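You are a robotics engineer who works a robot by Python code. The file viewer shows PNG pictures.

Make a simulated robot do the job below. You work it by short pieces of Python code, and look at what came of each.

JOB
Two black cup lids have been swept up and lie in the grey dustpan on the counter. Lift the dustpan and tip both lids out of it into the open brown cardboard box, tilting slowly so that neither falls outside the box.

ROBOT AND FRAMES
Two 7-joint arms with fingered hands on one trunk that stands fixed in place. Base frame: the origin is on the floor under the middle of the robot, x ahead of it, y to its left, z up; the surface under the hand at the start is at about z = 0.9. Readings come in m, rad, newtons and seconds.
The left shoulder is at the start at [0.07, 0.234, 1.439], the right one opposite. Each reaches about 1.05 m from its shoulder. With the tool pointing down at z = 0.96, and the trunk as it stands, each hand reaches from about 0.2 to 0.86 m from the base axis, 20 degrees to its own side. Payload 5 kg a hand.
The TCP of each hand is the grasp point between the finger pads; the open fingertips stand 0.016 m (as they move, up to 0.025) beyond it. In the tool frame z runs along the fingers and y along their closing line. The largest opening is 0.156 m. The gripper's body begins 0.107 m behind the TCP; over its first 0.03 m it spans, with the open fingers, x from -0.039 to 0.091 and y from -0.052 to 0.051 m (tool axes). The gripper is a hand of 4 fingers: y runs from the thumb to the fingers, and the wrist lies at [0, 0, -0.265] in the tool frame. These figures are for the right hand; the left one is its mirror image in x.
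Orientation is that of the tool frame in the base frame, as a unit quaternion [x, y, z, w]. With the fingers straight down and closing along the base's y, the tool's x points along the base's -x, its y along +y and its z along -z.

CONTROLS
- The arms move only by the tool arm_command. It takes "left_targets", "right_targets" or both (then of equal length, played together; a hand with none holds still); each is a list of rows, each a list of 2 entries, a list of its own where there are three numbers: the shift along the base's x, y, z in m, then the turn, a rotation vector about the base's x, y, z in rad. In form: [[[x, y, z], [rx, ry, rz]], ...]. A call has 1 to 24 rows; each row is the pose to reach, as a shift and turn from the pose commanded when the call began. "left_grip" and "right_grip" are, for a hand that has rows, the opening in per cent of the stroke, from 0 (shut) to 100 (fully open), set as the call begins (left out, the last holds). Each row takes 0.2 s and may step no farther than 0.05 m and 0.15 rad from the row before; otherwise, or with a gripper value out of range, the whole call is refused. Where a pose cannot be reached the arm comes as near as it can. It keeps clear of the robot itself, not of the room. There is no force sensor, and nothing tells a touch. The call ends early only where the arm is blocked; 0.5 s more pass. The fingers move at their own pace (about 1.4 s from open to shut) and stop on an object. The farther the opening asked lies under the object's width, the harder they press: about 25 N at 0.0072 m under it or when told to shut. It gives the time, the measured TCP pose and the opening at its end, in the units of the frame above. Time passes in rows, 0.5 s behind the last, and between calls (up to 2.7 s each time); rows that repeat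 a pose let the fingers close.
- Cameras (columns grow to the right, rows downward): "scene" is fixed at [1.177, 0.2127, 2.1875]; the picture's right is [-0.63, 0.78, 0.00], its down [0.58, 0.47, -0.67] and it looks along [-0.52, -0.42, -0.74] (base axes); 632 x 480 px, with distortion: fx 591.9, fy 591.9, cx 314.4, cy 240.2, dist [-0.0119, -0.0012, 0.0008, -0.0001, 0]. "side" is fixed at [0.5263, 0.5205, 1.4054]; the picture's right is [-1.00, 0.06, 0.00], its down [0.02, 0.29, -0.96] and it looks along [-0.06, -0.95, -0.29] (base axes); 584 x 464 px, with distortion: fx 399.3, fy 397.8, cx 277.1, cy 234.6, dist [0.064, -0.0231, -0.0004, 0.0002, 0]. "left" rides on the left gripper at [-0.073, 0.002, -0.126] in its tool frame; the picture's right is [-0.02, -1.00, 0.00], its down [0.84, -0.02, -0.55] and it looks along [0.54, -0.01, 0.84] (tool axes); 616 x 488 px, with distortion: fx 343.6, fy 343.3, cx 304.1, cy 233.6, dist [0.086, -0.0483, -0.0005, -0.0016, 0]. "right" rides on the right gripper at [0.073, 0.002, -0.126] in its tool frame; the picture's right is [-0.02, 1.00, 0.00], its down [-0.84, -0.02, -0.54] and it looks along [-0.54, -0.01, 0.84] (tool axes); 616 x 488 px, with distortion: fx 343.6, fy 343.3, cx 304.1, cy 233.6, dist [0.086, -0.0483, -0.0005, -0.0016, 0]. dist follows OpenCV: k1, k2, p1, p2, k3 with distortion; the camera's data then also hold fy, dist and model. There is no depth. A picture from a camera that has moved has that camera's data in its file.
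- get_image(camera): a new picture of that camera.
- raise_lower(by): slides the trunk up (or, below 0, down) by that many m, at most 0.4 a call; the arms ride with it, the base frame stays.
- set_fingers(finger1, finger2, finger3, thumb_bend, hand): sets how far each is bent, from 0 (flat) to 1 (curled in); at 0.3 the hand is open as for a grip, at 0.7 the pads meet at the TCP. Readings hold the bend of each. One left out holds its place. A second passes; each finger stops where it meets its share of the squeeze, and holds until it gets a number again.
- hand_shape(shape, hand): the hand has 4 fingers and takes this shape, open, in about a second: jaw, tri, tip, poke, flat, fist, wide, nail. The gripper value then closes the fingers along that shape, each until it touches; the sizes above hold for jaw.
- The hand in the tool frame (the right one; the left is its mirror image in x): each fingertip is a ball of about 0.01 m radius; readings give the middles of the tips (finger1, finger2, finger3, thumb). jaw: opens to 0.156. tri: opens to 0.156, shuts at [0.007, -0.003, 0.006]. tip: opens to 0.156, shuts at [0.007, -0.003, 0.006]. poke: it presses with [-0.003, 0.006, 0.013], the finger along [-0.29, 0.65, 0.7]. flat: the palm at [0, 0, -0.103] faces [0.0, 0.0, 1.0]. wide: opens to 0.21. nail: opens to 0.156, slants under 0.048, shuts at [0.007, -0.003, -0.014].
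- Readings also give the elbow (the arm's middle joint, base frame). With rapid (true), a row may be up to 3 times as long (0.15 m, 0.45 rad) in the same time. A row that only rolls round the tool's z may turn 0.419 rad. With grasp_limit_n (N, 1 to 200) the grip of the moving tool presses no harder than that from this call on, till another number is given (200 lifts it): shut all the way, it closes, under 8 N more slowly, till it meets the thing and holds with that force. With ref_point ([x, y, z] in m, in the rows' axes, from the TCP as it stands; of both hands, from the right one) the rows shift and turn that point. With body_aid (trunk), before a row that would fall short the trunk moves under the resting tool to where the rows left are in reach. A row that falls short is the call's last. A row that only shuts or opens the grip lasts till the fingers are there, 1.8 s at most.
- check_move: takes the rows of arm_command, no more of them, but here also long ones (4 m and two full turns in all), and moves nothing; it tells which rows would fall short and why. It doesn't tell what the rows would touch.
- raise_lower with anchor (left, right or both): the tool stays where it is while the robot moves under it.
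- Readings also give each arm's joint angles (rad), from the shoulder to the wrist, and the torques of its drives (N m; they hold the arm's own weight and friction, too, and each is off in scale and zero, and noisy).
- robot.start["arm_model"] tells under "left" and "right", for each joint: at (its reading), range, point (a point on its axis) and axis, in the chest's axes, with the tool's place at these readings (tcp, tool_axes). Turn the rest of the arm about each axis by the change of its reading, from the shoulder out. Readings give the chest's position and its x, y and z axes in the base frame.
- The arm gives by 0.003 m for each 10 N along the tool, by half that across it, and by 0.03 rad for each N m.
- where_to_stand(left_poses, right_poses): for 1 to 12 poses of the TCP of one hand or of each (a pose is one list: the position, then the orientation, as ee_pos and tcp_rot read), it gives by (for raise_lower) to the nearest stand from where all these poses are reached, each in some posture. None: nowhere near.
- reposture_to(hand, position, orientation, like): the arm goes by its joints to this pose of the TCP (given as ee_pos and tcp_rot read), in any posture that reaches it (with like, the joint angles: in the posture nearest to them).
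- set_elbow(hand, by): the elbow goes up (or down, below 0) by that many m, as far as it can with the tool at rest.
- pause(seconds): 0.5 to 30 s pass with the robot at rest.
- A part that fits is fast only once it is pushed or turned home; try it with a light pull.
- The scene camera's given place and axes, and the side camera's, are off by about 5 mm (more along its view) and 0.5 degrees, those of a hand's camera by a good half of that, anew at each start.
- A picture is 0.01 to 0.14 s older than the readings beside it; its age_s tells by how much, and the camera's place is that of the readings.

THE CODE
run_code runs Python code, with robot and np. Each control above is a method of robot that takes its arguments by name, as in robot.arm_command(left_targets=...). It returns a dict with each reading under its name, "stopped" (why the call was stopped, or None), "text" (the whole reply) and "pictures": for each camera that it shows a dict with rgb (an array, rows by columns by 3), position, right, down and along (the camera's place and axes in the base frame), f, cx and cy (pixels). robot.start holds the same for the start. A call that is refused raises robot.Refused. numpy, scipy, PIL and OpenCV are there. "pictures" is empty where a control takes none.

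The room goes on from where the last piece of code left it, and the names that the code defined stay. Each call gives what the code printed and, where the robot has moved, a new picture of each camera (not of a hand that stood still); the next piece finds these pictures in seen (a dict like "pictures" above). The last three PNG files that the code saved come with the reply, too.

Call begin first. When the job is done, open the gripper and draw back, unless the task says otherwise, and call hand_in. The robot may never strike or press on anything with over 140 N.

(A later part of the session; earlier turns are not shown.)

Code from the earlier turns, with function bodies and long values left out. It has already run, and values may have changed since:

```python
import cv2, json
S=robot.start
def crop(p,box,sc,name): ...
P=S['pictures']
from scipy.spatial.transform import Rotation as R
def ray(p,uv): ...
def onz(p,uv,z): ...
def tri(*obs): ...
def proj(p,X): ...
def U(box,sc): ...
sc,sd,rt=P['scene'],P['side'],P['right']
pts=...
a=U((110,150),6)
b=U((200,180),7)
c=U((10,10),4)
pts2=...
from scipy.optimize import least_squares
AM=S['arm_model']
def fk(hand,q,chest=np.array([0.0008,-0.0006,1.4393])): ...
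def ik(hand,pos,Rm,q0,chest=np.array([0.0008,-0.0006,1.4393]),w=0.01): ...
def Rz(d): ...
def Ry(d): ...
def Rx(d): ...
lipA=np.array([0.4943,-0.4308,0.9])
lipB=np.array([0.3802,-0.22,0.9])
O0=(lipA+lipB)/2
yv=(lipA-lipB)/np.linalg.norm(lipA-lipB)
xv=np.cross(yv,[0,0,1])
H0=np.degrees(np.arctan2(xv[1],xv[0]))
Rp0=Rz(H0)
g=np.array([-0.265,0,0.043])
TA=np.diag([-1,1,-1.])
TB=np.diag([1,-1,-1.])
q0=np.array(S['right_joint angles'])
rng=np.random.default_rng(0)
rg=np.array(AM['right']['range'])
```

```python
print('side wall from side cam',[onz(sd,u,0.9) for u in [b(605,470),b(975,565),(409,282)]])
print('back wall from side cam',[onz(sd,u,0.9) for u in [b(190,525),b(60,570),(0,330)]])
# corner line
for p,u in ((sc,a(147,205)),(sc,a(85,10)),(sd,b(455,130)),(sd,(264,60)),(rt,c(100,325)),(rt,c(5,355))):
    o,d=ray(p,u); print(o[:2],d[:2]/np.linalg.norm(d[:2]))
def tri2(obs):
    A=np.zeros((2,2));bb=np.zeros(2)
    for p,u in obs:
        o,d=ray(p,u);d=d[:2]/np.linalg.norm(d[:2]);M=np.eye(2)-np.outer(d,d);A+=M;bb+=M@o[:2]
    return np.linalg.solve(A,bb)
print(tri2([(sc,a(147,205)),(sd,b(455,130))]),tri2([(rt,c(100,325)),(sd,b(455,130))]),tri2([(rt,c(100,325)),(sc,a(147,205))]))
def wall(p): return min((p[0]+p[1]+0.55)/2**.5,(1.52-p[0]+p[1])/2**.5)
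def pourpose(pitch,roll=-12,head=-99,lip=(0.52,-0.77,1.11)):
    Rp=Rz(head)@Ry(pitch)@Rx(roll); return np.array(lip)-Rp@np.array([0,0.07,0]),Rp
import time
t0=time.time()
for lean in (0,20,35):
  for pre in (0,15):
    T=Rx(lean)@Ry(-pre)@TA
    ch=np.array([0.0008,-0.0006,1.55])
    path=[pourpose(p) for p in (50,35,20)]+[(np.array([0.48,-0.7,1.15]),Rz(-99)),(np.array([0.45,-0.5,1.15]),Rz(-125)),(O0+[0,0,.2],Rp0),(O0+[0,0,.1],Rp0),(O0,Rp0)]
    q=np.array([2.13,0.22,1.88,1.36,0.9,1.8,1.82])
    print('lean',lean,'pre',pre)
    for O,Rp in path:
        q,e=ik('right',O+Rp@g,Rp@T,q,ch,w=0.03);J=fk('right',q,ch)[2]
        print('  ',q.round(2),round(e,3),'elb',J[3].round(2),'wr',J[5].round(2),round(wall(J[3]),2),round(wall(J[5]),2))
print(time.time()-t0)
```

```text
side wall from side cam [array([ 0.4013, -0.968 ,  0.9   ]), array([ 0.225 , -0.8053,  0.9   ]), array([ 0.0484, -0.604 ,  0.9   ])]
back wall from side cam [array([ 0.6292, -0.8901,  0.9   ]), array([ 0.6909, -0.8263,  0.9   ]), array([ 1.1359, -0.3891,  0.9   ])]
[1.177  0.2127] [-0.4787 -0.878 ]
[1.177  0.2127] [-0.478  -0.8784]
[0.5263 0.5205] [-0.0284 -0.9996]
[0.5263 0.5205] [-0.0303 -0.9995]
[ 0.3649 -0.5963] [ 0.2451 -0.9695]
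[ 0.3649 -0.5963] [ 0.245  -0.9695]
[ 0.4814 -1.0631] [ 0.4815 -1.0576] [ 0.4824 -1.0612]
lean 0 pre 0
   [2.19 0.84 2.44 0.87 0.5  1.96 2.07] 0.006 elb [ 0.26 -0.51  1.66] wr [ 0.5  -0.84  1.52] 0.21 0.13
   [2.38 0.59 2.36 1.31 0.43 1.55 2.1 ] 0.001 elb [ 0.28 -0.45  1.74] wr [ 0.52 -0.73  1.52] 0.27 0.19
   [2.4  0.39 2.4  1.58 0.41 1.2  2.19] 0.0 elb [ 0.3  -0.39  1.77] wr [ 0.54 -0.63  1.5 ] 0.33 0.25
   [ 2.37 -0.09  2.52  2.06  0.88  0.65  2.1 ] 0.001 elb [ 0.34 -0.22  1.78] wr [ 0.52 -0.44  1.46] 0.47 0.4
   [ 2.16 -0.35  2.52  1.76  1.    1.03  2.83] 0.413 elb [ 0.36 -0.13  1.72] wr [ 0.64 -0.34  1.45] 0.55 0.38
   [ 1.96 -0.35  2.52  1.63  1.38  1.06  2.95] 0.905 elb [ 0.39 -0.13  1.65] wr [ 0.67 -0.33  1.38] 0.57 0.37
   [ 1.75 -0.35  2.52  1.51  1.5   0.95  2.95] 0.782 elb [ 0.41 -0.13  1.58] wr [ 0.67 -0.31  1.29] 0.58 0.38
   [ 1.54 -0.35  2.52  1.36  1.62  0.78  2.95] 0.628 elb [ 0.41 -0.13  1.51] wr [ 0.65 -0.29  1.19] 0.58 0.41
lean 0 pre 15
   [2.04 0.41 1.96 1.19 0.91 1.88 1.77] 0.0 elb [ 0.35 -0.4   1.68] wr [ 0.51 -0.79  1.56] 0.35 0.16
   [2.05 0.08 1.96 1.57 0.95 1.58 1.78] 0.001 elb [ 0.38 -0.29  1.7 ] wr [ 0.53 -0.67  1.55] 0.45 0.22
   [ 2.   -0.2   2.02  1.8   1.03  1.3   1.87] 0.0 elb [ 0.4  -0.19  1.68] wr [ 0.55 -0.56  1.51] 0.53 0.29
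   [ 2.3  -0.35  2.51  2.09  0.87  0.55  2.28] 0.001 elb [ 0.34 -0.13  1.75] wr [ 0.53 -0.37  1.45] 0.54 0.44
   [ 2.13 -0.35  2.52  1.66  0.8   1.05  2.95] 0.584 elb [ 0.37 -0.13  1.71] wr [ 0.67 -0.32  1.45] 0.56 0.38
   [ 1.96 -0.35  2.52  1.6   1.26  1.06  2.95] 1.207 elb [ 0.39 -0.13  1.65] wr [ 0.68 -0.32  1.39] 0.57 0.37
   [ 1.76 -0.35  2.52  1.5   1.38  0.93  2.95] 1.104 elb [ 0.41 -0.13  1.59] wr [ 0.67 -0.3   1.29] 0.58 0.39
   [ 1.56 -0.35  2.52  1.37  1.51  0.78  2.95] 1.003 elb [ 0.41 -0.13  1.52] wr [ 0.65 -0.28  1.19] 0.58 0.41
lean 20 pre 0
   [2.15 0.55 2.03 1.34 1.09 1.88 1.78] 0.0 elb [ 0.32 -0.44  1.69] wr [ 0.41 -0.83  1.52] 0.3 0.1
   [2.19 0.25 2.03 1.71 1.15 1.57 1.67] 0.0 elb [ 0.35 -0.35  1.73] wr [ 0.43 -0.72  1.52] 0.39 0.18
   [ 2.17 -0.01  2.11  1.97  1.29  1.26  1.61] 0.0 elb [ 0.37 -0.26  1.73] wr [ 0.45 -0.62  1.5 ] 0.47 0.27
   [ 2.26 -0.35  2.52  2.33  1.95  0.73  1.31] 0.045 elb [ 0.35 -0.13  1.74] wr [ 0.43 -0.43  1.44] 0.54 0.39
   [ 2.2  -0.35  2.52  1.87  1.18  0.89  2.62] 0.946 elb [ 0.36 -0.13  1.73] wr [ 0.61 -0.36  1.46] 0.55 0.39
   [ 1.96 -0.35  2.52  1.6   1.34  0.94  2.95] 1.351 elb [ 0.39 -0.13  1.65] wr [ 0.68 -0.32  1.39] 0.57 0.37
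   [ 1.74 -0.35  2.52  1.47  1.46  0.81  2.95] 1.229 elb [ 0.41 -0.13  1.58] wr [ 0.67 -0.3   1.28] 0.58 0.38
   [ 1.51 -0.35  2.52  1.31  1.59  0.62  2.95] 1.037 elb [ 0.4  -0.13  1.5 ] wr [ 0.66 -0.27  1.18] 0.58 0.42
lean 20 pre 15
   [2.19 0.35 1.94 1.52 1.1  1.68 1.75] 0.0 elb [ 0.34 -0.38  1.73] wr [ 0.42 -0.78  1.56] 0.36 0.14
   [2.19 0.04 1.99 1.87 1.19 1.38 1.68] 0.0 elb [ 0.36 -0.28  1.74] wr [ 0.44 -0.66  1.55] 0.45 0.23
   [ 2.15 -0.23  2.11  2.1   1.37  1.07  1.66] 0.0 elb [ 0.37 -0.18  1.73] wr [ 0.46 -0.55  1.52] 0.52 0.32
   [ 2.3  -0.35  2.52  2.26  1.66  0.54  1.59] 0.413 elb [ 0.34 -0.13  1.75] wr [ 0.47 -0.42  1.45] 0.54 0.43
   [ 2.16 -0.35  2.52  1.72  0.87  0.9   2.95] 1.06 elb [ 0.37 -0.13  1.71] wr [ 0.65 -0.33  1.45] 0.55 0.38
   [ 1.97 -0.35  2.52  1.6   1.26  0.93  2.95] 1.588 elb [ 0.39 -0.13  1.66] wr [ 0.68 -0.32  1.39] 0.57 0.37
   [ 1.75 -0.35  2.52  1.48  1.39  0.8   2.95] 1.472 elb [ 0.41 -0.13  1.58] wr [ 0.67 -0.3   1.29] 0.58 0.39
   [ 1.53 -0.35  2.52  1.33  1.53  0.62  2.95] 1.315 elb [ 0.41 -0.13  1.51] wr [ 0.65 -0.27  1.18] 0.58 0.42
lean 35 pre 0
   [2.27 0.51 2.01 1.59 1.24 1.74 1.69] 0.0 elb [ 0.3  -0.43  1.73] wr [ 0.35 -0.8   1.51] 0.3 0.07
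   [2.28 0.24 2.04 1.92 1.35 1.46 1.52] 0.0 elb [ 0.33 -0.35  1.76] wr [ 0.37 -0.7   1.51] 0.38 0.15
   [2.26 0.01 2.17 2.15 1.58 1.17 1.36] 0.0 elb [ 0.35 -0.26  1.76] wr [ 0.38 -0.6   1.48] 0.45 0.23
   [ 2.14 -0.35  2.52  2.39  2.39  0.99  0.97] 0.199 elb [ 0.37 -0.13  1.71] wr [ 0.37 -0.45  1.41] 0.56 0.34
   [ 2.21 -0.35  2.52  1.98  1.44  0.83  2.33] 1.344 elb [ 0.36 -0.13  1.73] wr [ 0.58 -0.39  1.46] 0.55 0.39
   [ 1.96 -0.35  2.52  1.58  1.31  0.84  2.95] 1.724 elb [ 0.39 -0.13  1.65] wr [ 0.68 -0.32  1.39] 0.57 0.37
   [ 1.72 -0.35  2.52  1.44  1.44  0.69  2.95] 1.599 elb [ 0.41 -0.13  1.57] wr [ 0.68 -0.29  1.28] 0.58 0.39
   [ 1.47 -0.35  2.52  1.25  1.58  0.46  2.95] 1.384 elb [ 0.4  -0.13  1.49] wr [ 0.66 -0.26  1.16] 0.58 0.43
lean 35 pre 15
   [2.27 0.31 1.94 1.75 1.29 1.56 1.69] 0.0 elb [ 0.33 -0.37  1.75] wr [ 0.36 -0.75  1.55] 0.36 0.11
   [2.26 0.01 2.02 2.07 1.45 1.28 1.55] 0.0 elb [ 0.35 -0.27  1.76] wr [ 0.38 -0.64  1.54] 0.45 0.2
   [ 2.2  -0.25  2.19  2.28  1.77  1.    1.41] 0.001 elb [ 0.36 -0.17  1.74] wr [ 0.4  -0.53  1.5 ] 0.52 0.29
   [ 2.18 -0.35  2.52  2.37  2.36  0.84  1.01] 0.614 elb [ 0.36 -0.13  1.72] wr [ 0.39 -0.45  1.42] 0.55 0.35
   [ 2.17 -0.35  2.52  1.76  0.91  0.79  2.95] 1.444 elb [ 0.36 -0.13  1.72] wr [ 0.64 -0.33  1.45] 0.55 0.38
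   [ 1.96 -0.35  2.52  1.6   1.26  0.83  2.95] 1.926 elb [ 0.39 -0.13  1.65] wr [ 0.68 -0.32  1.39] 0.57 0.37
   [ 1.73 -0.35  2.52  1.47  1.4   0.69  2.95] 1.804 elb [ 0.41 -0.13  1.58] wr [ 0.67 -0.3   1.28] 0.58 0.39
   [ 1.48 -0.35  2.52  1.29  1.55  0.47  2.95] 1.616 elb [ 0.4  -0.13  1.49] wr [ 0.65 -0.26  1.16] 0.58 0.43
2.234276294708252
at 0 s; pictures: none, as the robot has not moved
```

```python
def wall(p): return min((p[0]+p[1]+0.575)/2**.5,(1.53-p[0]+p[1])/2**.5)
m=AM['right'];PT=np.array(m['point']);AX=np.array(m['axis']);AX/=np.linalg.norm(AX,axis=1)[:,None];AT=np.array(m['at'])
KX=[np.array([[0,-v[2],v[1]],[v[2],0,-v[0]],[-v[1],v[0],0]]) for v in AX]
def fkj(q,ch):
    Rr=np.eye(3);t=np.zeros(3);ps=[];ax=[]
    for i in range(7):
        ps.append(Rr@PT[i]+t+ch);ax.append(Rr@AX[i])
        d=q[i]-AT[i];Ri=np.eye(3)+np.sin(d)*KX[i]+(1-np.cos(d))*KX[i]@KX[i]
        t=Rr@(PT[i]-Ri@PT[i])+t;Rr=Rr@Ri
    p=Rr@np.array(m['tcp'])+t+ch;ps=np.array(ps);ax=np.array(ax)
    return p,Rr@np.array(m['tool_axes']).T,ps,np.vstack([np.cross(ax,p-ps).T,ax.T])
def ik6(pos,Rm,q,ch):
    q=q.copy();idx=[0,1,3,4,5,6]
    for it in range(30):
        p,Rq,ps,J=fkj(q,ch);e=np.r_[pos-p,cv2.Rodrigues(Rm@Rq.T)[0][:,0]]
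        if np.linalg.norm(e)<1e-3: 
            q[idx]=(q[idx]+np.pi)%(2*np.pi)-np.pi
            return q,ps
        Jr=J[:,idx];d=Jr.T@np.linalg.solve(Jr@Jr.T+1e-4*np.eye(6),e)
        q[idx]+=d*min(1,0.5/np.abs(d).max())
    return None,None
def marg(q): return np.minimum(q-rg[:,0],rg[:,1]-q)
def scan(pos,Rm,ch,verbose=True):
    out=[];q=np.array([0.8,0.5,0,1.3,0.4,-1.5,1.5])
    res={}
    for sgn in (1,-1):
        qq=q.copy()
        for q3 in np.arange(0,2.51,0.5)*sgn:
            qq[2]=q3;s,ps=ik6(pos,Rm,qq,ch)
            if s is None: continue
            qq=s.copy()
            if s[5]>0: s[4]=(s[4]+2*np.pi)%(2*np.pi)-np.pi;s[5]*=-1;s[6]=(s[6]+2*np.pi)%(2*np.pi)-np.pi
            res[round(q3,2)+0.0]=(s,ps)
    for k in sorted(res):
        s,ps=res[k]
        if verbose and min(marg(s)[[0,1,2,3,5]])>0: print('    ',s.round(2),'elb',ps[3].round(2),'walls',round(wall(ps[3]),2),round(wall(ps[5]),2))
    return res
ch=np.array([0.0008,-0.0006,1.55])
for lean,pre,head in ((0,0,-120),(25,0,-120),(45,0,-120)):
    T=Rx(lean)@Ry(-pre)@TA
    print('lean',lean,'pre',pre,'head',head)
    for lab,(O,Rp) in (('grasp',(O0,Rp0)),('lifted',(O0+[0,0,.24],Rp0)),('p0',pourpose(0,0,head,(0.53,-0.77,1.14))),('p25',pourpose(25,-12,head,(0.53,-0.77,1.13))),('p45',pourpose(45,-12,head,(0.53,-0.77,1.13)))):
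        print('  ',lab);scan(O+Rp@g,Rp@T,ch)
```

```text
1.89] elb [ 0.31 -0.44  1.39] walls 0.32 0.47
   p0
     [ 2.16  1.22 -2.5   1.72  1.71 -1.18  0.9 ] elb [ 0.2  -0.56  1.6 ] walls 0.15 0.3
     [ 1.75  1.32 -2.    1.72  1.57 -1.31  0.91] elb [ 0.19 -0.57  1.56] walls 0.14 0.3
     [ 1.31  1.34 -1.5   1.72  1.48 -1.4   0.91] elb [ 0.18 -0.57  1.52] walls 0.13 0.3
     [ 0.87  1.3  -1.    1.72  1.39 -1.49  0.9 ] elb [ 0.17 -0.57  1.49] walls 0.13 0.3
     [ 0.49  1.15 -0.5   1.71  1.21 -1.65  0.85] elb [ 0.17 -0.55  1.43] walls 0.14 0.3
     [ 0.36  0.62 -0.    1.65  0.64 -2.    0.58] elb [ 0.2  -0.44  1.3 ] walls 0.24 0.3
     [ 0.98 -0.29  1.    1.41 -0.94 -1.79 -0.35] elb [ 0.37 -0.16  1.37] walls 0.55 0.3
     [ 1.35 -0.38  1.5   1.38 -1.37 -1.52 -0.47] elb [ 0.4  -0.13  1.48] walls 0.6 0.3
     [ 1.71 -0.32  2.    1.38 -1.79 -1.22 -0.47] elb [ 0.41 -0.15  1.58] walls 0.59 0.3
     [ 2.05 -0.09  2.5   1.42 -2.35 -0.91 -0.29] elb [ 0.4  -0.22  1.69] walls 0.53 0.3
   p25
     [ 2.34  1.31 -2.5   1.38  2.27 -1.44  0.38] elb [ 0.17 -0.57  1.61] walls 0.12 0.19
     [ 1.96  1.4  -2.    1.39  2.13 -1.52  0.44] elb [ 0.16 -0.57  1.57] walls 0.11 0.19
     [ 1.53  1.41 -1.5   1.4   2.04 -1.57  0.47] elb [ 0.16 -0.58  1.55] walls 0.11 0.19
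     [ 1.1   1.4  -1.    1.41  1.96 -1.63  0.5 ] elb [ 0.16 -0.58  1.53] walls 0.11 0.19
     [ 0.7   1.32 -0.5   1.42  1.83 -1.72  0.53] elb [ 0.16 -0.57  1.49] walls 0.12 0.19
     [ 0.5   1.02 -0.    1.42  1.48 -1.98  0.55] elb [ 0.19 -0.53  1.4 ] walls 0.16 0.19
     [ 1.85  0.11  2.    1.06 -1.79 -1.73 -0.58] elb [ 0.41 -0.3   1.63] walls 0.48 0.19
     [ 2.17  0.32  2.5   1.11 -2.39 -1.45 -0.44] elb [ 0.36 -0.36  1.71] walls 0.4 0.19
   p45
     [ 2.43  1.41 -2.5   1.12  2.52 -1.65  0.11] elb [ 0.14 -0.58  1.59] walls 0.1 0.16
     [ 2.04  1.47 -2.    1.13  2.41 -1.69  0.16] elb [ 0.14 -0.58  1.57] walls 0.09 0.16
     [ 1.59  1.48 -1.5   1.14  2.34 -1.71  0.19] elb [ 0.13 -0.58  1.55] walls 0.09 0.16
     [ 1.15  1.48 -1.    1.15  2.29 -1.73  0.22] elb [ 0.13 -0.58  1.54] walls 0.09 0.16
     [ 0.73  1.44 -0.5   1.16  2.2  -1.77  0.25] elb [ 0.13 -0.58  1.52] walls 0.09 0.16
     [ 0.46  1.27 -0.    1.18  1.98 -1.9   0.33] elb [ 0.15 -0.57  1.47] walls 0.11 0.16
     [ 2.2   0.62  2.5   0.87 -2.31 -1.77 -0.53] elb [ 0.31 -0.45  1.69] walls 0.3 0.16
lean 25 pre 0 head -120
   grasp
     [ 1.52  0.27 -2.5   1.42  1.25 -0.94  2.51] elb [ 0.41 -0.31  1.5 ] walls 0.48 0.57
     [ 1.2   0.47 -2.    1.39  0.91 -1.22  2.34] elb [ 0.37 -0.37  1.42] walls 0.41 0.57
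     [ 0.85  0.49 -1.5   1.35  0.59 -1.4   2.14] elb [ 0.32 -0.37  1.34] walls 0.37 0.57
     [ 0.53  0.34 -1.    1.28  0.21 -1.5   1.88] elb [ 0.26 -0.32  1.27] walls 0.36 0.57
     [ 0.32  0.02 -0.5   1.2  -0.27 -1.47  1.57] elb [ 0.21 -0.23  1.23] walls 0.4 0.57
     [ 0.29 -0.35 -0.    1.12 -0.76 -1.3   1.31] elb [ 0.2  -0.11  1.24] walls 0.46 0.57
   lifted
     [ 2.07  0.39 -2.5   1.84  1.54 -1.09  2.39] elb [ 0.38 -0.35  1.69] walls 0.43 0.57
     [ 1.65  0.66 -2.    1.82  1.19 -1.47  2.31] elb [ 0.37 -0.43  1.56] walls 0.36 0.57
     [ 1.21  0.7  -1.5   1.8   0.91 -1.72  2.17] elb [ 0.34 -0.44  1.45] walls 0.34 0.57
     [ 0.78  0.53 -1.    1.75  0.51 -1.93  1.92] elb [ 0.31 -0.39  1.34] walls 0.35 0.57
     [ 0.46  0.08 -0.5   1.63 -0.17 -1.98  1.44] elb [ 0.25 -0.24  1.25] walls 0.41 0.57
   p0
     [ 2.11  1.54 -2.5   2.07  0.95 -1.05  1.27] elb [ 0.11 -0.58  1.54] walls 0.07 0.41
     [ 1.62  1.55 -2.    2.07  0.94 -1.07  1.26] elb [ 0.11 -0.58  1.54] walls 0.07 0.41
     [ 1.13  1.55 -1.5   2.07  0.94 -1.07  1.25] elb [ 0.11 -0.58  1.53] walls 0.07 0.41
     [ 0.63  1.54 -1.    2.07  0.93 -1.09  1.25] elb [ 0.11 -0.58  1.53] walls 0.07 0.41
     [ 0.15  1.51 -0.5   2.07  0.92 -1.11  1.23] elb [ 0.1  -0.58  1.52] walls 0.07 0.41
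     [-0.08  0.93 -0.    2.03  0.61 -1.49  0.88] elb [ 0.09 -0.52  1.34] walls 0.1 0.41
     [-0.89  1.61  0.5   2.07  0.95 -1.05  1.27] elb [ 0.11 -0.58  1.55] walls 0.07 0.41
   p25
     [ 2.65  1.87 -2.5   1.89  1.55 -1.33  0.7 ] elb [ 0.05 -0.58  1.46] walls 0.04 0.31
     [ 2.03  1.75 -2.    1.89  1.7  -1.17  0.69] elb [ 0.05 -0.59  1.52] walls 0.03 0.31
     [ 1.47  1.73 -1.5   1.89  1.78 -1.09  0.68] elb [ 0.05 -0.59  1.55] walls 0.03 0.31
     [ 0.91  1.76 -1.    1.88  1.87 -1.01  0.66] elb [ 0.05 -0.58  1.59] walls 0.03 0.31
     [ 0.26  1.93 -0.5   1.87  2.11 -0.84  0.56] elb [ 0.07 -0.57  1.66] walls 0.05 0.31
     [ 0.32  0.51  0.5   1.84  0.8  -2.    0.43] elb [ 0.19 -0.42  1.27] walls 0.25 0.31
     [ 1.52 -0.2   1.5   1.57 -1.05 -1.78 -0.73] elb [ 0.42 -0.2   1.53] walls 0.57 0.31
     [ 2.   -0.09  2.    1.54 -1.55 -1.39 -0.83] elb [ 0.4  -0.23  1.68] walls 0.52 0.31
     [ 2.48  0.27  2.5   1.58 -2.26 -0.9  -0.65] elb [ 0.29 -0.35  1.8 ] walls 0.37 0.31
   p45
     [ 2.25  1.9  -2.    1.69  2.03 -1.3   0.42] elb [ 0.01 -0.58  1.49] walls 0.01 0.17
     [ 1.57  1.85 -1.5   1.67  2.25 -1.16  0.32] elb [ 0.01 -0.58  1.55] walls 0.0 0.17
     [ 0.9   1.89 -1.    1.64  2.49 -1.06  0.19] elb [ 0.02 -0.58  1.62] walls 0.01 0.17
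     [ 2.13  0.27  2.    1.35 -1.59 -1.66 -0.85] elb [ 0.36 -0.36  1.71] walls 0.41 0.17
     [ 2.85  0.73  2.5   1.44 -2.61 -1.09 -0.54] elb [ 0.17 -0.48  1.78] walls 0.18 0.17
lean 45 pre 0 head -120
   grasp
     [ 1.38  0.14 -2.5   1.31  1.04 -1.26  2.69] elb [ 0.41 -0.26  1.46] walls 0.51 0.65
     [ 1.07  0.33 -2.    1.25  0.62 -1.47  2.48] elb [ 0.36 -0.32  1.37] walls 0.44 0.65
     [ 0.74  0.33 -1.5   1.18  0.2  -1.56  2.23] elb [ 0.3  -0.32  1.3 ] walls 0.4 0.65
     [ 0.46  0.18 -1.    1.1  -0.25 -1.53  1.98] elb [ 0.24 -0.27  1.24] walls 0.39 0.65
     [ 0.28 -0.09 -0.5   1.02 -0.75 -1.38  1.75] elb [ 0.19 -0.19  1.22] walls 0.41 0.65
     [ 0.23 -0.4  -0.    0.98 -1.25 -1.16  1.62] elb [ 0.18 -0.1   1.24] walls 0.46 0.65
   lifted
     [ 1.97  0.25 -2.5   1.83  1.31 -1.35  2.63] elb [ 0.4  -0.3   1.66] walls 0.47 0.65
     [ 1.52  0.55 -2.    1.8   0.89 -1.74  2.44] elb [ 0.39 -0.39  1.52] walls 0.4 0.65
     [ 1.06  0.57 -1.5   1.74  0.49 -1.94  2.19] elb [ 0.35 -0.4   1.4 ] walls 0.37 0.65
     [ 0.64  0.37 -1.    1.65 -0.04 -2.    1.81] elb [ 0.29 -0.33  1.29] walls 0.37 0.65
     [ 0.33 -0.08 -0.5   1.55 -0.72 -1.8   1.38] elb [ 0.21 -0.19  1.23] walls 0.42 0.65
   p0
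     [ 1.91  1.63 -2.5   2.16  0.28 -0.96  1.65] elb [ 0.08 -0.59  1.52] walls 0.05 0.43
     [ 1.39  1.62 -2.    2.16  0.28 -0.94  1.68] elb [ 0.08 -0.59  1.53] walls 0.05 0.43
     [ 0.89  1.62 -1.5   2.16  0.28 -0.93  1.7 ] elb [ 0.09 -0.59  1.54] walls 0.05 0.43
     [ 0.37  1.63 -1.    2.16  0.29 -0.92  1.73] elb [ 0.09 -0.59  1.55] walls 0.06 0.43
     [-0.17  1.71 -0.5   2.16  0.28 -0.88  1.83] elb [ 0.1  -0.58  1.58] walls 0.07 0.43
     [ 0.18 -0.37  0.5   2.05 -0.34 -1.22 -0.14] elb [ 0.16 -0.12  1.23] walls 0.43 0.43
     [ 2.21 -0.13  2.5   2.02 -0.55 -0.54 -2.12] elb [ 0.37 -0.21  1.74] walls 0.52 0.43
   p25
     [ 1.96  1.92 -2.    1.84  1.52 -0.85  0.56] elb [-0.01 -0.57  1.5 ] walls -0.01 0.3
     [ 1.3   1.88 -1.5   1.84  1.7  -0.66  0.55] elb [-0.   -0.58  1.57] walls -0.0 0.3
     [ 0.58  1.98 -1.    1.85  2.02 -0.43  0.43] elb [ 0.02 -0.57  1.66] walls 0.02 0.3
     [-0.1   2.43 -0.5   2.07  2.76 -0.08  0.21] elb [ 0.12 -0.48  1.8 ] walls 0.16 0.3
     [ 0.88 -0.27  1.    1.96 -0.28 -1.85 -0.4 ] elb [ 0.35 -0.17  1.34] walls 0.53 0.3
     [ 1.46 -0.37  1.5   1.89 -0.78 -1.61 -0.82] elb [ 0.41 -0.14  1.52] walls 0.6 0.3
     [ 2.03 -0.22  2.    1.85 -1.19 -1.23 -1.09] elb [ 0.39 -0.19  1.69] walls 0.55 0.3
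     [ 2.68  0.34  2.5   1.84 -1.88 -0.52 -1.12] elb [ 0.24 -0.37  1.83] walls 0.31 0.3
   p45
     [ 2.23  2.16 -2.    2.02  1.7  -0.98  0.6 ] elb [-0.06 -0.54  1.44] walls -0.02 0.17
     [ 1.45  2.06 -1.5   2.    2.09 -0.67  0.46] elb [-0.07 -0.56  1.57] walls -0.03 0.17
     [ 0.7   2.14 -1.    1.92  2.74 -0.5   0.03] elb [-0.02 -0.54  1.69] walls 0.01 0.17
     [ 1.52 -0.03  1.5   1.75 -0.63 -1.98 -0.72] elb [ 0.42 -0.26  1.54] walls 0.52 0.17
     [ 2.23  0.17  2.    1.69 -1.36 -1.46 -1.05] elb [ 0.35 -0.32  1.75] walls 0.42 0.17
at 0 s; pictures: none, as the robot has not moved
```

```python
def show(res,keys):
    for k in keys:
        if k in res:
            s,ps=res[k];print('    ',s.round(2),'elb',ps[3].round(2),'wr',ps[5].round(2),'walls',round(wall(ps[3]),2),round(wall(ps[5]),2),'' if min(marg(s))>0 else 'X')
for lean,pre,head in ((0,0,-135),(0,15,-120),(0,15,-135)):
    T=Rx(lean)@Ry(-pre)@TA
    print('lean',lean,'pre',pre,'head',head)
    for lab,(O,Rp) in (('grasp',(O0,Rp0)),('lifted',(O0+[0,0,.24],Rp0)),('p0',pourpose(0,0,head,(0.53,-0.77,1.14))),('p25',pourpose(25,-12,head,(0.53,-0.77,1.13))),('p45',pourpose(45,-12,head,(0.53,-0.77,1.13)))):
        print('  ',lab);show(scan(O+Rp@g,Rp@T,ch,False),[-2.5,-2,-1,2,2.5])
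```

```text
[ 0.36 -0.38  1.69] wr [ 0.67 -0.2   1.45] walls 0.39 0.47 
     [ 1.73  0.76 -2.    1.71  1.65 -1.24  1.98] elb [ 0.34 -0.45  1.58] wr [ 0.67 -0.2   1.45] walls 0.33 0.47 
     [ 0.93  0.69 -1.    1.69  1.11 -1.74  1.89] elb [ 0.31 -0.44  1.39] wr [ 0.67 -0.2   1.45] walls 0.32 0.47 
     [ 1.7  -0.86  2.    1.36 -1.73 -1.27  0.62] elb [0.32 0.01 1.57] wr [ 0.67 -0.2   1.45] walls 0.64 0.47 X
     [ 2.   -0.7   2.5   1.38 -2.08 -1.05  0.69] elb [ 0.34 -0.02  1.64] wr [ 0.67 -0.2   1.45] walls 0.63 0.47 X
   p0
     [ 2.04  0.98 -2.5   1.4   1.95 -1.12  0.99] elb [ 0.27 -0.52  1.62] wr [ 0.67 -0.53  1.45] walls 0.23 0.23 
     [ 1.72  1.13 -2.    1.41  1.68 -1.29  1.04] elb [ 0.25 -0.54  1.56] wr [ 0.67 -0.53  1.45] walls 0.2 0.23 
     [ 0.98  1.1  -1.    1.41  1.31 -1.56  1.02] elb [ 0.23 -0.53  1.46] wr [ 0.67 -0.53  1.45] walls 0.19 0.23 
     [ 1.66 -0.16  2.    1.05 -1.86 -1.26 -0.05] elb [ 0.42 -0.21  1.57] wr [ 0.67 -0.53  1.45] walls 0.56 0.23 
     [ 1.92  0.02  2.5   1.11 -2.43 -1.02  0.1 ] elb [ 0.41 -0.26  1.65] wr [ 0.67 -0.53  1.45] walls 0.51 0.23 
   p25
     [ 2.25  1.19 -2.5   1.21  2.38 -1.32  0.52] elb [ 0.2  -0.55  1.62] wr [ 0.6  -0.69  1.53] walls 0.16 0.17 
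     [ 1.92  1.3  -2.    1.24  2.16 -1.41  0.61] elb [ 0.19 -0.56  1.58] wr [ 0.6  -0.69  1.53] walls 0.14 0.17 
     [ 1.14  1.3  -1.    1.27  1.88 -1.56  0.68] elb [ 0.19 -0.57  1.52] wr [ 0.6  -0.69  1.53] walls 0.14 0.17 
     [ 1.82  0.19  2.    0.9  -1.69 -1.67 -0.26] elb [ 0.4  -0.33  1.62] wr [ 0.6  -0.69  1.53] walls 0.46 0.17 
     [ 2.09  0.36  2.5   0.95 -2.29 -1.43 -0.17] elb [ 0.36 -0.38  1.69] wr [ 0.6  -0.69  1.53] walls 0.4 0.17 
   p45
     [ 2.49  1.47 -2.5   1.18  2.45 -1.46  0.34] elb [ 0.13 -0.58  1.58] wr [ 0.5  -0.79  1.54] walls 0.08 0.17 
     [ 2.06  1.51 -2.    1.2   2.37 -1.49  0.37] elb [ 0.12 -0.58  1.56] wr [ 0.5  -0.79  1.54] walls 0.08 0.17 
     [ 1.12  1.51 -1.    1.21  2.29 -1.52  0.41] elb [ 0.12 -0.58  1.55] wr [ 0.5  -0.79  1.54] walls 0.08 0.17 
     [ 1.93  0.42  2.    0.88 -1.56 -1.88 -0.43] elb [ 0.36 -0.4   1.64] wr [ 0.5  -0.79  1.54] walls 0.38 0.17 
     [ 2.25  0.62  2.5   0.92 -2.24 -1.6  -0.34] elb [ 0.3  -0.45  1.7 ] wr [ 0.5  -0.79  1.54] walls 0.3 0.17 
lean 0 pre 15 head -120
   grasp
     [ 1.45  0.12 -2.5   0.9   2.21 -1.05  1.64] elb [ 0.42 -0.26  1.48] wr [ 0.73 -0.17  1.2 ] walls 0.52 0.45 
     [ 1.27  0.3  -2.    0.94  1.68 -1.24  1.74] elb [ 0.4  -0.31  1.43] wr [ 0.73 -0.17  1.2 ] walls 0.47 0.45 
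     [ 0.8   0.23 -1.    0.88  0.8  -1.59  1.59] elb [ 0.33 -0.29  1.32] wr [ 0.73 -0.17  1.2 ] walls 0.44 0.45 
     [ 1.2  -0.46  2.    0.56 -2.07 -1.2   1.08] elb [ 0.37 -0.11  1.42] wr [ 0.73 -0.17  1.2 ] walls 0.59 0.45 X
     [ 1.34 -0.39  2.5   0.61 -2.54 -1.1   1.15] elb [ 0.39 -0.12  1.45] wr [ 0.73 -0.17  1.2 ] walls 0.6 0.45 
   lifted
     [ 1.99  0.29 -2.5   1.38  2.29 -1.22  1.72] elb [ 0.39 -0.31  1.67] wr [ 0.73 -0.17  1.44] walls 0.46 0.45 
     [ 1.7   0.55 -2.    1.42  1.83 -1.48  1.88] elb [ 0.39 -0.39  1.58] wr [ 0.73 -0.17  1.44] walls 0.4 0.45 
     [ 1.    0.49 -1.    1.41  1.09 -1.99  1.82] elb [ 0.35 -0.37  1.39] wr [ 0.73 -0.17  1.44] walls 0.39 0.45 
     [ 1.63 -0.74  2.    1.08 -1.99 -1.44  0.83] elb [ 0.35 -0.02  1.55] wr [ 0.73 -0.17  1.44] walls 0.64 0.45 X
     [ 1.88 -0.62  2.5   1.12 -2.37 -1.27  0.93] elb [ 0.36 -0.05  1.62] wr [ 0.73 -0.17  1.44] walls 0.63 0.45 X
   p0
     [ 2.08  1.05 -2.5   1.69  1.64 -1.31  1.04] elb [ 0.25 -0.53  1.62] wr [ 0.64 -0.45  1.44] walls 0.21 0.32 
     [ 1.7   1.18 -2.    1.69  1.45 -1.49  1.04] elb [ 0.23 -0.55  1.56] wr [ 0.64 -0.45  1.44] walls 0.18 0.32 
     [ 0.88  1.15 -1.    1.67  1.15 -1.74  0.97] elb [ 0.21 -0.54  1.46] wr [ 0.64 -0.45  1.44] walls 0.17 0.32 
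     [ 1.66 -0.43  2.    1.35 -2.02 -1.13 -0.24] elb [ 0.4  -0.12  1.57] wr [ 0.64 -0.45  1.44] walls 0.61 0.32 X
     [ 1.98 -0.23  2.5   1.42 -2.57 -0.88 -0.02] elb [ 0.4  -0.17  1.66] wr [ 0.64 -0.45  1.44] walls 0.57 0.32 
   p25
     [ 2.33  1.23 -2.5   1.45  2.09 -1.48  0.51] elb [ 0.19 -0.56  1.63] wr [ 0.61 -0.62  1.55] walls 0.14 0.21 
     [ 1.96  1.33 -2.    1.47  1.92 -1.59  0.56] elb [ 0.18 -0.57  1.58] wr [ 0.61 -0.62  1.55] walls 0.13 0.21 
     [ 1.12  1.32 -1.    1.48  1.71 -1.75  0.61] elb [ 0.18 -0.57  1.52] wr [ 0.61 -0.62  1.55] walls 0.13 0.21 
     [ 1.86 -0.03  2.    1.13 -1.96 -1.59 -0.53] elb [ 0.41 -0.25  1.64] wr [ 0.61 -0.62  1.55] walls 0.52 0.21 
     [ 2.18  0.17  2.5   1.19 -2.54 -1.33 -0.35] elb [ 0.37 -0.31  1.72] wr [ 0.61 -0.62  1.55] walls 0.44 0.21 
   p45
     [ 2.51  1.41 -2.5   1.27  2.25 -1.64  0.25] elb [ 0.14 -0.58  1.6 ] wr [ 0.53 -0.75  1.58] walls 0.09 0.17 
     [ 2.1   1.46 -2.    1.28  2.15 -1.69  0.29] elb [ 0.14 -0.58  1.57] wr [ 0.53 -0.75  1.58] walls 0.09 0.17 
     [ 1.2   1.47 -1.    1.29  2.04 -1.76  0.33] elb [ 0.14 -0.58  1.54] wr [ 0.53 -0.75  1.58] walls 0.09 0.17 
     [-1.81  1.67  2.    1.29  2.06 -1.75  0.32] elb [ 0.14 -0.58  1.55] wr [ 0.53 -0.75  1.58] walls 0.09 0.17 X
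     [-2.25  1.7   2.5   1.3   1.99 -1.79  0.35] elb [ 0.14 -0.58  1.53] wr [ 0.53 -0.75  1.58] walls 0.09 0.17 X
lean 0 pre 15 head -135
   grasp
     [ 1.45  0.12 -2.5   0.9   2.21 -1.05  1.64] elb [ 0.42 -0.26  1.48] wr [ 0.73 -0.17  1.2 ] walls 0.52 0.45 
     [ 1.27  0.3  -2.    0.94  1.68 -1.24  1.74] elb [ 0.4  -0.31  1.43] wr [ 0.73 -0.17  1.2 ] walls 0.47 0.45 
     [ 0.8   0.23 -1.    0.88  0.8  -1.59  1.59] elb [ 0.33 -0.29  1.32] wr [ 0.73 -0.17  1.2 ] walls 0.44 0.45 
     [ 1.2  -0.46  2.    0.56 -2.07 -1.2   1.08] elb [ 0.37 -0.11  1.42] wr [ 0.73 -0.17  1.2 ] walls 0.59 0.45 X
     [ 1.34 -0.39  2.5   0.61 -2.54 -1.1   1.15] elb [ 0.39 -0.12  1.45] wr [ 0.73 -0.17  1.2 ] walls 0.6 0.45 
   lifted
     [ 1.99  0.29 -2.5   1.38  2.29 -1.22  1.72] elb [ 0.39 -0.31  1.67] wr [ 0.73 -0.17  1.44] walls 0.46 0.45 
     [ 1.7   0.55 -2.    1.42  1.83 -1.48  1.88] elb [ 0.39 -0.39  1.58] wr [ 0.73 -0.17  1.44] walls 0.4 0.45 
     [ 1.    0.49 -1.    1.41  1.09 -1.99  1.82] elb [ 0.35 -0.37  1.39] wr [ 0.73 -0.17  1.44] walls 0.39 0.45 
     [ 1.63 -0.74  2.    1.08 -1.99 -1.44  0.83] elb [ 0.35 -0.02  1.55] wr [ 0.73 -0.17  1.44] walls 0.64 0.45 X
     [ 1.88 -0.62  2.5   1.12 -2.37 -1.27  0.93] elb [ 0.36 -0.05  1.62] wr [ 0.73 -0.17  1.44] walls 0.63 0.45 X
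   p0
     [ 1.94  0.79 -2.5   1.26  1.93 -1.29  1.05] elb [ 0.32 -0.47  1.62] wr [ 0.72 -0.48  1.44] walls 0.3 0.23 
     [ 1.67  0.95 -2.    1.28  1.61 -1.48  1.1 ] elb [ 0.3  -0.5   1.56] wr [ 0.72 -0.48  1.44] walls 0.26 0.23 
     [ 1.02  0.91 -1.    1.25  1.08 -1.8   1.02] elb [ 0.28 -0.49  1.44] wr [ 0.72 -0.48  1.44] walls 0.26 0.23 
     [ 1.6  -0.19  2.    0.93 -2.13 -1.29  0.18] elb [ 0.42 -0.2   1.55] wr [ 0.72 -0.48  1.44] walls 0.56 0.23 
     [ 1.83 -0.05  2.5   1.   -2.68 -1.11  0.34] elb [ 0.42 -0.24  1.62] wr [ 0.72 -0.48  1.44] walls 0.53 0.23 
   p25
     [ 2.2   1.06 -2.5   1.2   2.25 -1.4   0.62] elb [ 0.24 -0.53  1.64] wr [ 0.65 -0.64  1.55] walls 0.2 0.17 
     [ 1.91  1.19 -2.    1.22  1.99 -1.53  0.71] elb [ 0.23 -0.55  1.59] wr [ 0.65 -0.64  1.55] walls 0.18 0.17 
     [ 1.19  1.18 -1.    1.24  1.63 -1.75  0.76] elb [ 0.23 -0.55  1.51] wr [ 0.65 -0.64  1.55] walls 0.18 0.17 
     [ 1.81  0.1   2.    0.88 -1.9  -1.61 -0.18] elb [ 0.41 -0.3   1.62] wr [ 0.65 -0.64  1.55] walls 0.49 0.17 
     [ 2.06  0.25  2.5   0.93 -2.48 -1.4  -0.05] elb [ 0.38 -0.34  1.68] wr [ 0.65 -0.64  1.55] walls 0.43 0.17 
   p45
     [ 2.49  1.38 -2.5   1.24  2.26 -1.5   0.45] elb [ 0.14 -0.58  1.6 ] wr [ 0.54 -0.75  1.58] walls 0.1 0.17 
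     [ 2.09  1.45 -2.    1.26  2.15 -1.55  0.5 ] elb [ 0.14 -0.58  1.57] wr [ 0.54 -0.75  1.58] walls 0.1 0.17 
     [ 1.21  1.45 -1.    1.27  2.01 -1.63  0.55] elb [ 0.14 -0.58  1.54] wr [ 0.54 -0.75  1.58] walls 0.1 0.17 
     [ 1.96  0.3   2.    0.92 -1.78 -1.76 -0.41] elb [ 0.38 -0.37  1.66] wr [ 0.54 -0.75  1.58] walls 0.41 0.17 
     [ 2.28  0.5   2.5   0.98 -2.43 -1.5  -0.27] elb [ 0.31 -0.42  1.73] wr [ 0.54 -0.75  1.58] walls 0.33 0.17
at 0 s; pictures: none, as the robot has not moved
```

```python
for lean,pre,head in ((-10,0,-125),(-18,0,-125),(-15,10,-125)):
    T=Rx(lean)@Ry(-pre)@TA
    print('lean',lean,'pre',pre,'head',head)
    for lab,(O,Rp) in (('grasp',(O0,Rp0)),('pre',(O0+Rp0@T@[0,0,-.08],Rp0)),('lifted',(O0+[0.02,-.12,.2],Rp0)),('p0',pourpose(0,0,head,(0.53,-0.77,1.14))),('p25',pourpose(25,-10,head,(0.53,-0.77,1.13))),('p45',pourpose(45,-10,head,(0.53,-0.77,1.13)))):
        print('  ',lab);show(scan(O+Rp@g,Rp@T,ch,False),[2,2.5])
```

```text
lean -10 pre 0 head -125
   grasp
     [ 1.27 -0.5   2.    0.84 -1.63 -1.11  0.67] elb [ 0.38 -0.09  1.44] wr [ 0.69 -0.24  1.2 ] walls 0.61 0.42 X
     [ 1.46 -0.38  2.5   0.86 -2.09 -0.94  0.72] elb [ 0.4  -0.12  1.49] wr [ 0.69 -0.24  1.2 ] walls 0.6 0.42 
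   pre
     [ 1.41 -0.57  2.    1.01 -1.63 -1.21  0.61] elb [ 0.38 -0.07  1.49] wr [ 0.7  -0.25  1.28] walls 0.62 0.41 X
     [ 1.64 -0.43  2.5   1.03 -2.07 -1.01  0.66] elb [ 0.4  -0.11  1.55] wr [ 0.7  -0.25  1.28] walls 0.61 0.41 X
   lifted
     [ 1.6  -0.45  2.    1.08 -1.72 -1.38  0.47] elb [ 0.4  -0.11  1.55] wr [ 0.71 -0.36  1.4 ] walls 0.61 0.32 X
     [ 1.84 -0.29  2.5   1.11 -2.18 -1.15  0.55] elb [ 0.41 -0.15  1.62] wr [ 0.71 -0.36  1.4 ] walls 0.59 0.32 
   p0
     [ 1.65 -0.15  2.    1.06 -1.9  -1.42 -0.23] elb [ 0.42 -0.21  1.56] wr [ 0.66 -0.54  1.44] walls 0.56 0.23 
     [ 1.92  0.03  2.5   1.12 -2.45 -1.18 -0.09] elb [ 0.41 -0.26  1.65] wr [ 0.66 -0.54  1.44] walls 0.51 0.23 
   p25
     [ 1.77  0.22  2.    0.81 -1.76 -1.85 -0.4 ] elb [ 0.4  -0.34  1.6 ] wr [ 0.62 -0.69  1.52] walls 0.45 0.15 
     [ 2.01  0.37  2.5   0.86 -2.34 -1.64 -0.3 ] elb [ 0.37 -0.38  1.66] wr [ 0.62 -0.69  1.52] walls 0.4 0.15 
   p45
     [ 1.81  0.51  2.    0.62 -1.58 -2.09 -0.47] elb [ 0.36 -0.43  1.6 ] wr [ 0.54 -0.81  1.53] walls 0.35 0.13 X
     [ 2.03  0.64  2.5   0.65 -2.2  -1.92 -0.42] elb [ 0.32 -0.46  1.65] wr [ 0.54 -0.81  1.53] walls 0.31 0.13 
lean -18 pre 0 head -125
   grasp
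     [ 1.25 -0.38  2.    0.7  -1.58 -1.23  0.66] elb [ 0.39 -0.13  1.43] wr [ 0.71 -0.27  1.19] walls 0.59 0.39 
     [ 1.41 -0.28  2.5   0.72 -2.05 -1.08  0.69] elb [ 0.41 -0.16  1.47] wr [ 0.71 -0.27  1.19] walls 0.58 0.39 
   pre
     [ 1.38 -0.43  2.    0.85 -1.59 -1.33  0.6 ] elb [ 0.39 -0.12  1.48] wr [ 0.72 -0.29  1.27] walls 0.6 0.37 X
     [ 1.57 -0.3   2.5   0.87 -2.05 -1.16  0.64] elb [ 0.41 -0.15  1.52] wr [ 0.72 -0.29  1.27] walls 0.59 0.37 
   lifted
     [ 1.57 -0.33  2.    0.94 -1.68 -1.51  0.48] elb [ 0.41 -0.15  1.54] wr [ 0.73 -0.39  1.39] walls 0.59 0.29 
     [ 1.79 -0.19  2.5   0.97 -2.16 -1.3   0.54] elb [ 0.42 -0.19  1.6 ] wr [ 0.73 -0.39  1.39] walls 0.57 0.29 
   p0
     [ 1.6  -0.04  2.    0.86 -1.93 -1.58 -0.15] elb [ 0.42 -0.25  1.55] wr [ 0.69 -0.56  1.43] walls 0.53 0.2 
     [ 1.82  0.1   2.5   0.91 -2.47 -1.39 -0.03] elb [ 0.41 -0.29  1.61] wr [ 0.69 -0.56  1.43] walls 0.49 0.2 
   p25
     [ 1.67  0.34  2.    0.54 -1.73 -2.   -0.28] elb [ 0.39 -0.38  1.57] wr [ 0.65 -0.71  1.5 ] walls 0.42 0.12 
     [ 1.84  0.43  2.5   0.58 -2.28 -1.86 -0.23] elb [ 0.38 -0.4   1.61] wr [ 0.65 -0.71  1.5 ] walls 0.39 0.12 
   p45
     [ 1.67  0.67  2.    0.25 -1.44 -2.21 -0.29] elb [ 0.33 -0.47  1.56] wr [ 0.57 -0.82  1.52] walls 0.3 0.1 X
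     [ 1.76  0.71  2.5   0.27 -2.   -2.15 -0.28] elb [ 0.32 -0.48  1.57] wr [ 0.57 -0.82  1.52] walls 0.3 0.1 X
lean -15 pre 10 head -125
   grasp
     [ 1.2  -0.3   2.    0.43 -1.81 -1.32  0.89] elb [ 0.39 -0.16  1.41] wr [ 0.74 -0.24  1.19] walls 0.57 0.39 
     [ 1.3  -0.24  2.5   0.47 -2.29 -1.22  0.93] elb [ 0.4  -0.17  1.43] wr [ 0.74 -0.24  1.19] walls 0.57 0.39 
   pre
     [ 1.33 -0.35  2.    0.56 -1.8  -1.41  0.84] elb [ 0.4  -0.14  1.46] wr [ 0.76 -0.25  1.27] walls 0.59 0.37 
     [ 1.46 -0.27  2.5   0.6  -2.28 -1.29  0.88] elb [ 0.41 -0.16  1.49] wr [ 0.76 -0.25  1.27] walls 0.58 0.37 
   lifted
     [ 1.54 -0.31  2.    0.79 -1.85 -1.55  0.61] elb [ 0.41 -0.15  1.52] wr [ 0.76 -0.36  1.39] walls 0.59 0.29 
     [ 1.72 -0.2   2.5   0.83 -2.33 -1.39  0.69] elb [ 0.42 -0.18  1.58] wr [ 0.76 -0.36  1.39] walls 0.57 0.29 
   p0
     [ 1.59 -0.13  2.    0.91 -2.06 -1.5  -0.1 ] elb [ 0.42 -0.22  1.54] wr [ 0.71 -0.51  1.43] walls 0.55 0.22 
     [ 1.83  0.01  2.5   0.97 -2.59 -1.31  0.05] elb [ 0.42 -0.26  1.61] wr [ 0.71 -0.51  1.43] walls 0.52 0.22 
   p25
     [ 1.73  0.2   2.    0.7  -1.9  -1.88 -0.34] elb [ 0.41 -0.33  1.59] wr [ 0.66 -0.67  1.52] walls 0.46 0.14 
     [ 1.93  0.32  2.5   0.75 -2.44 -1.71 -0.25] elb [ 0.39 -0.36  1.64] wr [ 0.66 -0.67  1.52] walls 0.42 0.14 
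   p45
     [ 1.79  0.48  2.    0.54 -1.73 -2.09 -0.47] elb [ 0.36 -0.42  1.6 ] wr [ 0.58 -0.79  1.56] walls 0.36 0.12 X
     [ 1.98  0.58  2.5   0.59 -2.31 -1.94 -0.41] elb [ 0.34 -0.44  1.64] wr [ 0.58 -0.79  1.56] walls 0.33 0.12
at 0 s; pictures: none, as the robot has not moved
```

```python
for lean,pre,head,cz in ((-12,0,-132,1.55),(-12,10,-132,1.55),(-20,5,-132,1.55)):
    T=Rx(lean)@Ry(-pre)@TA; ch[2]=cz
    print('lean',lean,'pre',pre,'head',head)
    for lab,(O,Rp) in (('grasp',(O0,Rp0)),('p25',pourpose(25,-8,head,(0.53,-0.78,1.125))),('p35',pourpose(35,-8,head,(0.53,-0.78,1.125))),('p45',pourpose(45,-8,head,(0.53,-0.78,1.125)))):
        print('  ',lab);show(scan(O+Rp@g,Rp@T,ch,False),[-2.5,-1,0,2.5])
```

```text
lean -12 pre 0 head -132
   grasp
     [ 1.55  0.32 -2.5   1.13  2.39 -0.75  1.43] elb [ 0.41 -0.33  1.52] wr [ 0.7  -0.25  1.2 ] walls 0.47 0.41 
     [ 0.73  0.49 -1.    1.16  1.09 -1.37  1.56] elb [ 0.3  -0.37  1.32] wr [ 0.7  -0.25  1.2 ] walls 0.35 0.41 
     [ 0.52 -0.09 -0.    1.01  0.11 -1.62  1.12] elb [ 0.27 -0.2   1.26] wr [ 0.7  -0.25  1.2 ] walls 0.46 0.41 
     [ 1.45 -0.36  2.5   0.83 -2.08 -0.97  0.71] elb [ 0.4  -0.13  1.48] wr [ 0.7  -0.25  1.2 ] walls 0.6 0.41 
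   p25
     [ 2.08  1.04 -2.5   0.96  2.6  -1.5   0.32] elb [ 0.25 -0.53  1.62] wr [ 0.63 -0.71  1.51] walls 0.21 0.13 
     [ 1.18  1.18 -1.    1.05  1.89 -1.75  0.55] elb [ 0.22 -0.55  1.51] wr [ 0.63 -0.71  1.51] walls 0.18 0.13 
     [ 0.82  0.8  -0.    1.05  1.16 -2.11  0.53] elb [ 0.27 -0.49  1.41] wr [ 0.63 -0.71  1.51] walls 0.26 0.13 X
     [ 1.93  0.43  2.5   0.71 -2.26 -1.65 -0.17] elb [ 0.37 -0.4   1.64] wr [ 0.63 -0.71  1.51] walls 0.39 0.13 
   p35
     [ 2.16  1.15 -2.5   0.94  2.66 -1.56  0.22] elb [ 0.22 -0.55  1.62] wr [ 0.58 -0.77  1.52] walls 0.18 0.13 
     [ 1.2   1.28 -1.    1.03  2.07 -1.75  0.44] elb [ 0.2  -0.56  1.52] wr [ 0.58 -0.77  1.52] walls 0.15 0.13 
     [ 0.76  0.95 -0.    1.05  1.46 -2.06  0.51] elb [ 0.24 -0.52  1.42] wr [ 0.58 -0.77  1.52] walls 0.21 0.13 X
     [ 1.99  0.54  2.5   0.7  -2.21 -1.74 -0.26] elb [ 0.35 -0.43  1.65] wr [ 0.58 -0.77  1.52] walls 0.35 0.13 
   p45
     [ 2.19  1.22 -2.5   0.86  2.77 -1.66  0.1 ] elb [ 0.2  -0.56  1.61] wr [ 0.53 -0.82  1.53] walls 0.15 0.13 
     [ 1.21  1.34 -1.    0.95  2.23 -1.78  0.31] elb [ 0.18 -0.57  1.53] wr [ 0.53 -0.82  1.53] walls 0.13 0.13 
     [ 0.72  1.08 -0.    0.99  1.71 -2.02  0.43] elb [ 0.2  -0.54  1.45] wr [ 0.53 -0.82  1.53] walls 0.17 0.13 X
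     [ 2.    0.66  2.5   0.62 -2.13 -1.86 -0.32] elb [ 0.32 -0.47  1.64] wr [ 0.53 -0.82  1.53] walls 0.3 0.13 
lean -12 pre 10 head -132
   grasp
     [ 1.45  0.18 -2.5   0.84  2.47 -1.02  1.36] elb [ 0.41 -0.28  1.48] wr [ 0.74 -0.22  1.2 ] walls 0.5 0.4 
     [ 0.83  0.32 -1.    0.89  1.05 -1.52  1.48] elb [ 0.33 -0.32  1.33] wr [ 0.74 -0.23  1.2 ] walls 0.42 0.4 
     [ 0.7  -0.11 -0.    0.7   0.03 -1.66  1.14] elb [ 0.32 -0.2   1.31] wr [ 0.74 -0.23  1.2 ] walls 0.5 0.4 
     [ 1.34 -0.29  2.5   0.55 -2.32 -1.16  0.94] elb [ 0.4  -0.15  1.45] wr [ 0.74 -0.23  1.2 ] walls 0.58 0.4 
   p25
     [ 2.08  0.98 -2.5   0.98  2.47 -1.53  0.38] elb [ 0.27 -0.51  1.63] wr [ 0.65 -0.68  1.53] walls 0.23 0.14 
     [ 1.21  1.12 -1.    1.06  1.72 -1.84  0.59] elb [ 0.24 -0.54  1.5 ] wr [ 0.65 -0.68  1.53] walls 0.2 0.14 
     [ 0.89  0.69 -0.    1.02  0.88 -2.2   0.46] elb [ 0.3  -0.46  1.41] wr [ 0.65 -0.68  1.53] walls 0.3 0.14 X
     [ 1.93  0.35  2.5   0.73 -2.4  -1.62 -0.13] elb [ 0.38 -0.37  1.64] wr [ 0.65 -0.68  1.53] walls 0.41 0.14 
   p35
     [ 2.19  1.11 -2.5   1.    2.51 -1.57  0.29] elb [ 0.23 -0.54  1.63] wr [ 0.61 -0.73  1.55] walls 0.19 0.13 
     [ 1.23  1.23 -1.    1.07  1.9  -1.81  0.49] elb [ 0.21 -0.56  1.52] wr [ 0.61 -0.73  1.55] walls 0.16 0.13 
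     [ 0.83  0.86 -0.    1.07  1.21 -2.16  0.49] elb [ 0.26 -0.5   1.42] wr [ 0.61 -0.73  1.55] walls 0.24 0.13 X
     [ 2.02  0.46  2.5   0.74 -2.35 -1.68 -0.24] elb [ 0.36 -0.41  1.66] wr [ 0.61 -0.73  1.55] walls 0.37 0.13 
   p45
     [ 2.26  1.2  -2.5   0.95  2.58 -1.64  0.17] elb [ 0.2  -0.55  1.62] wr [ 0.56 -0.79  1.56] walls 0.15 0.13 
     [ 1.25  1.32 -1.    1.02  2.06 -1.82  0.37] elb [ 0.18 -0.57  1.53] wr [ 0.56 -0.79  1.55] walls 0.14 0.13 
     [ 0.78  1.02 -0.    1.04  1.49 -2.1   0.44] elb [ 0.22 -0.53  1.44] wr [ 0.56 -0.79  1.56] walls 0.19 0.13 X
     [ 2.07  0.59  2.5   0.69 -2.3  -1.78 -0.32] elb [ 0.33 -0.44  1.66] wr [ 0.56 -0.79  1.56] walls 0.33 0.13 
lean -20 pre 5 head -132
   grasp
     [ 1.43  0.22 -2.5   0.79  2.66 -1.02  1.17] elb [ 0.41 -0.29  1.48] wr [ 0.73 -0.27  1.19] walls 0.49 0.37 
     [ 0.83  0.38 -1.    0.89  1.24 -1.46  1.4 ] elb [ 0.33 -0.34  1.34] wr [ 0.73 -0.27  1.19] walls 0.4 0.37 
     [ 0.69 -0.05 -0.    0.73  0.23 -1.66  1.09] elb [ 0.32 -0.22  1.3 ] wr [ 0.73 -0.27  1.19] walls 0.48 0.37 
     [ 1.33 -0.21  2.5   0.52 -2.15 -1.21  0.81] elb [ 0.4  -0.18  1.44] wr [ 0.73 -0.27  1.19] walls 0.56 0.37 
   p25
     [ 1.86  0.82 -2.5   0.6   2.74 -1.74  0.2 ] elb [ 0.32 -0.48  1.6 ] wr [ 0.67 -0.72  1.51] walls 0.3 0.1 
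     [ 1.29  0.97 -1.    0.75  1.75 -1.96  0.45] elb [ 0.29 -0.51  1.51] wr [ 0.67 -0.72  1.51] walls 0.25 0.1 
     [ 1.09  0.65 -0.    0.68  0.8  -2.22  0.33] elb [ 0.33 -0.45  1.45] wr [ 0.67 -0.72  1.51] walls 0.33 0.1 X
     [ 1.71  0.5   2.5   0.32 -2.22 -1.89 -0.04] elb [ 0.37 -0.42  1.56] wr [ 0.67 -0.72  1.51] walls 0.37 0.1 
   p35
     [ 1.93  0.93 -2.5   0.61  2.8  -1.79  0.1 ] elb [ 0.29 -0.5   1.61] wr [ 0.62 -0.77  1.52] walls 0.26 0.1 
     [ 1.31  1.08 -1.    0.76  1.9  -1.97  0.36] elb [ 0.26 -0.53  1.52] wr [ 0.62 -0.77  1.52] walls 0.21 0.1 
     [ 1.05  0.78 -0.    0.74  1.07 -2.25  0.33] elb [ 0.3  -0.48  1.46] wr [ 0.62 -0.77  1.52] walls 0.28 0.1 X
     [ 1.77  0.58  2.5   0.34 -2.15 -1.96 -0.15] elb [ 0.35 -0.44  1.58] wr [ 0.62 -0.77  1.52] walls 0.34 0.1 
   p45
     [ 1.92  0.97 -2.5   0.49  2.93 -1.9  -0.02] elb [ 0.28 -0.51  1.6 ] wr [ 0.58 -0.82  1.53] walls 0.24 0.1 X
     [ 1.34  1.14 -1.    0.68  2.03 -2.02  0.25] elb [ 0.24 -0.54  1.53] wr [ 0.58 -0.82  1.53] walls 0.2 0.1 X
     [ 1.06  0.89 -0.    0.69  1.27 -2.26  0.27] elb [ 0.28 -0.51  1.47] wr [ 0.58 -0.82  1.53] walls 0.25 0.1 X
     [ 1.74  0.72  2.5   0.22 -2.   -2.07 -0.18] elb [ 0.32 -0.48  1.57] wr [ 0.58 -0.82  1.53] walls 0.3 0.1 X
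at 0 s; pictures: none, as the robot has not moved
```

```python
last=S
def pose(h,r=None):
    r=r or last
    return np.array(r[h+'_ee_pos']),R.from_quat(r[h+'_tcp_rot']).as_matrix()
def rows_to(p0,R0,p1,R1,dl=0.03,da=0.1,n=None,smooth=True):
    d=p1-p0;rv=R.from_matrix(R1@R0.T).as_rotvec()
    if n is None: n=int(max(1,np.ceil(max(np.linalg.norm(d)/dl,np.linalg.norm(rv)/da))))
    s=np.arange(1,n+1)/n
    return [[(d*t).tolist(),(rv*t).tolist()] for t in s]
def rep(r,h='right'):
    global last
    last=r
    print('stopped',r['stopped'],'t',r['clock'],'pos',r[h+'_ee_pos'],'rot',r[h+'_tcp_rot'],'gap',r[h+'_finger_gap'])
    print(' q',r[h+'_joint angles'],'elbow',r[h+'_elbow'],'wall',round(wall(r[h+'_elbow']),3),'chest z',r['chest position'][2])
pl,Rl=pose('left')
rowsL=rows_to(pl,Rl,np.array([0.36,0.36,1.30]),Rl)
print(robot.check_move(left_targets=rowsL)['text'])
pr,Rr_=pose('right')
rowsR=rows_to(pr,Rr_,np.array([0.58,-0.40,1.25]),Rr_)
print(robot.check_move(right_targets=rowsR)['text'])
```

```text
every row is in reach
left fingertips at the last pose, as now bent (base frame): [[0.38, 0.447, 1.294], [0.336, 0.447, 1.294], [0.337, 0.271, 1.294], [0.381, 0.271, 1.294]]
every row is in reach
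right fingertips at the last pose, as now bent (base frame): [[0.557, -0.313, 1.244], [0.601, -0.313, 1.244], [0.601, -0.487, 1.244], [0.557, -0.487, 1.244]]
at 0 s; pictures: scene, side
```

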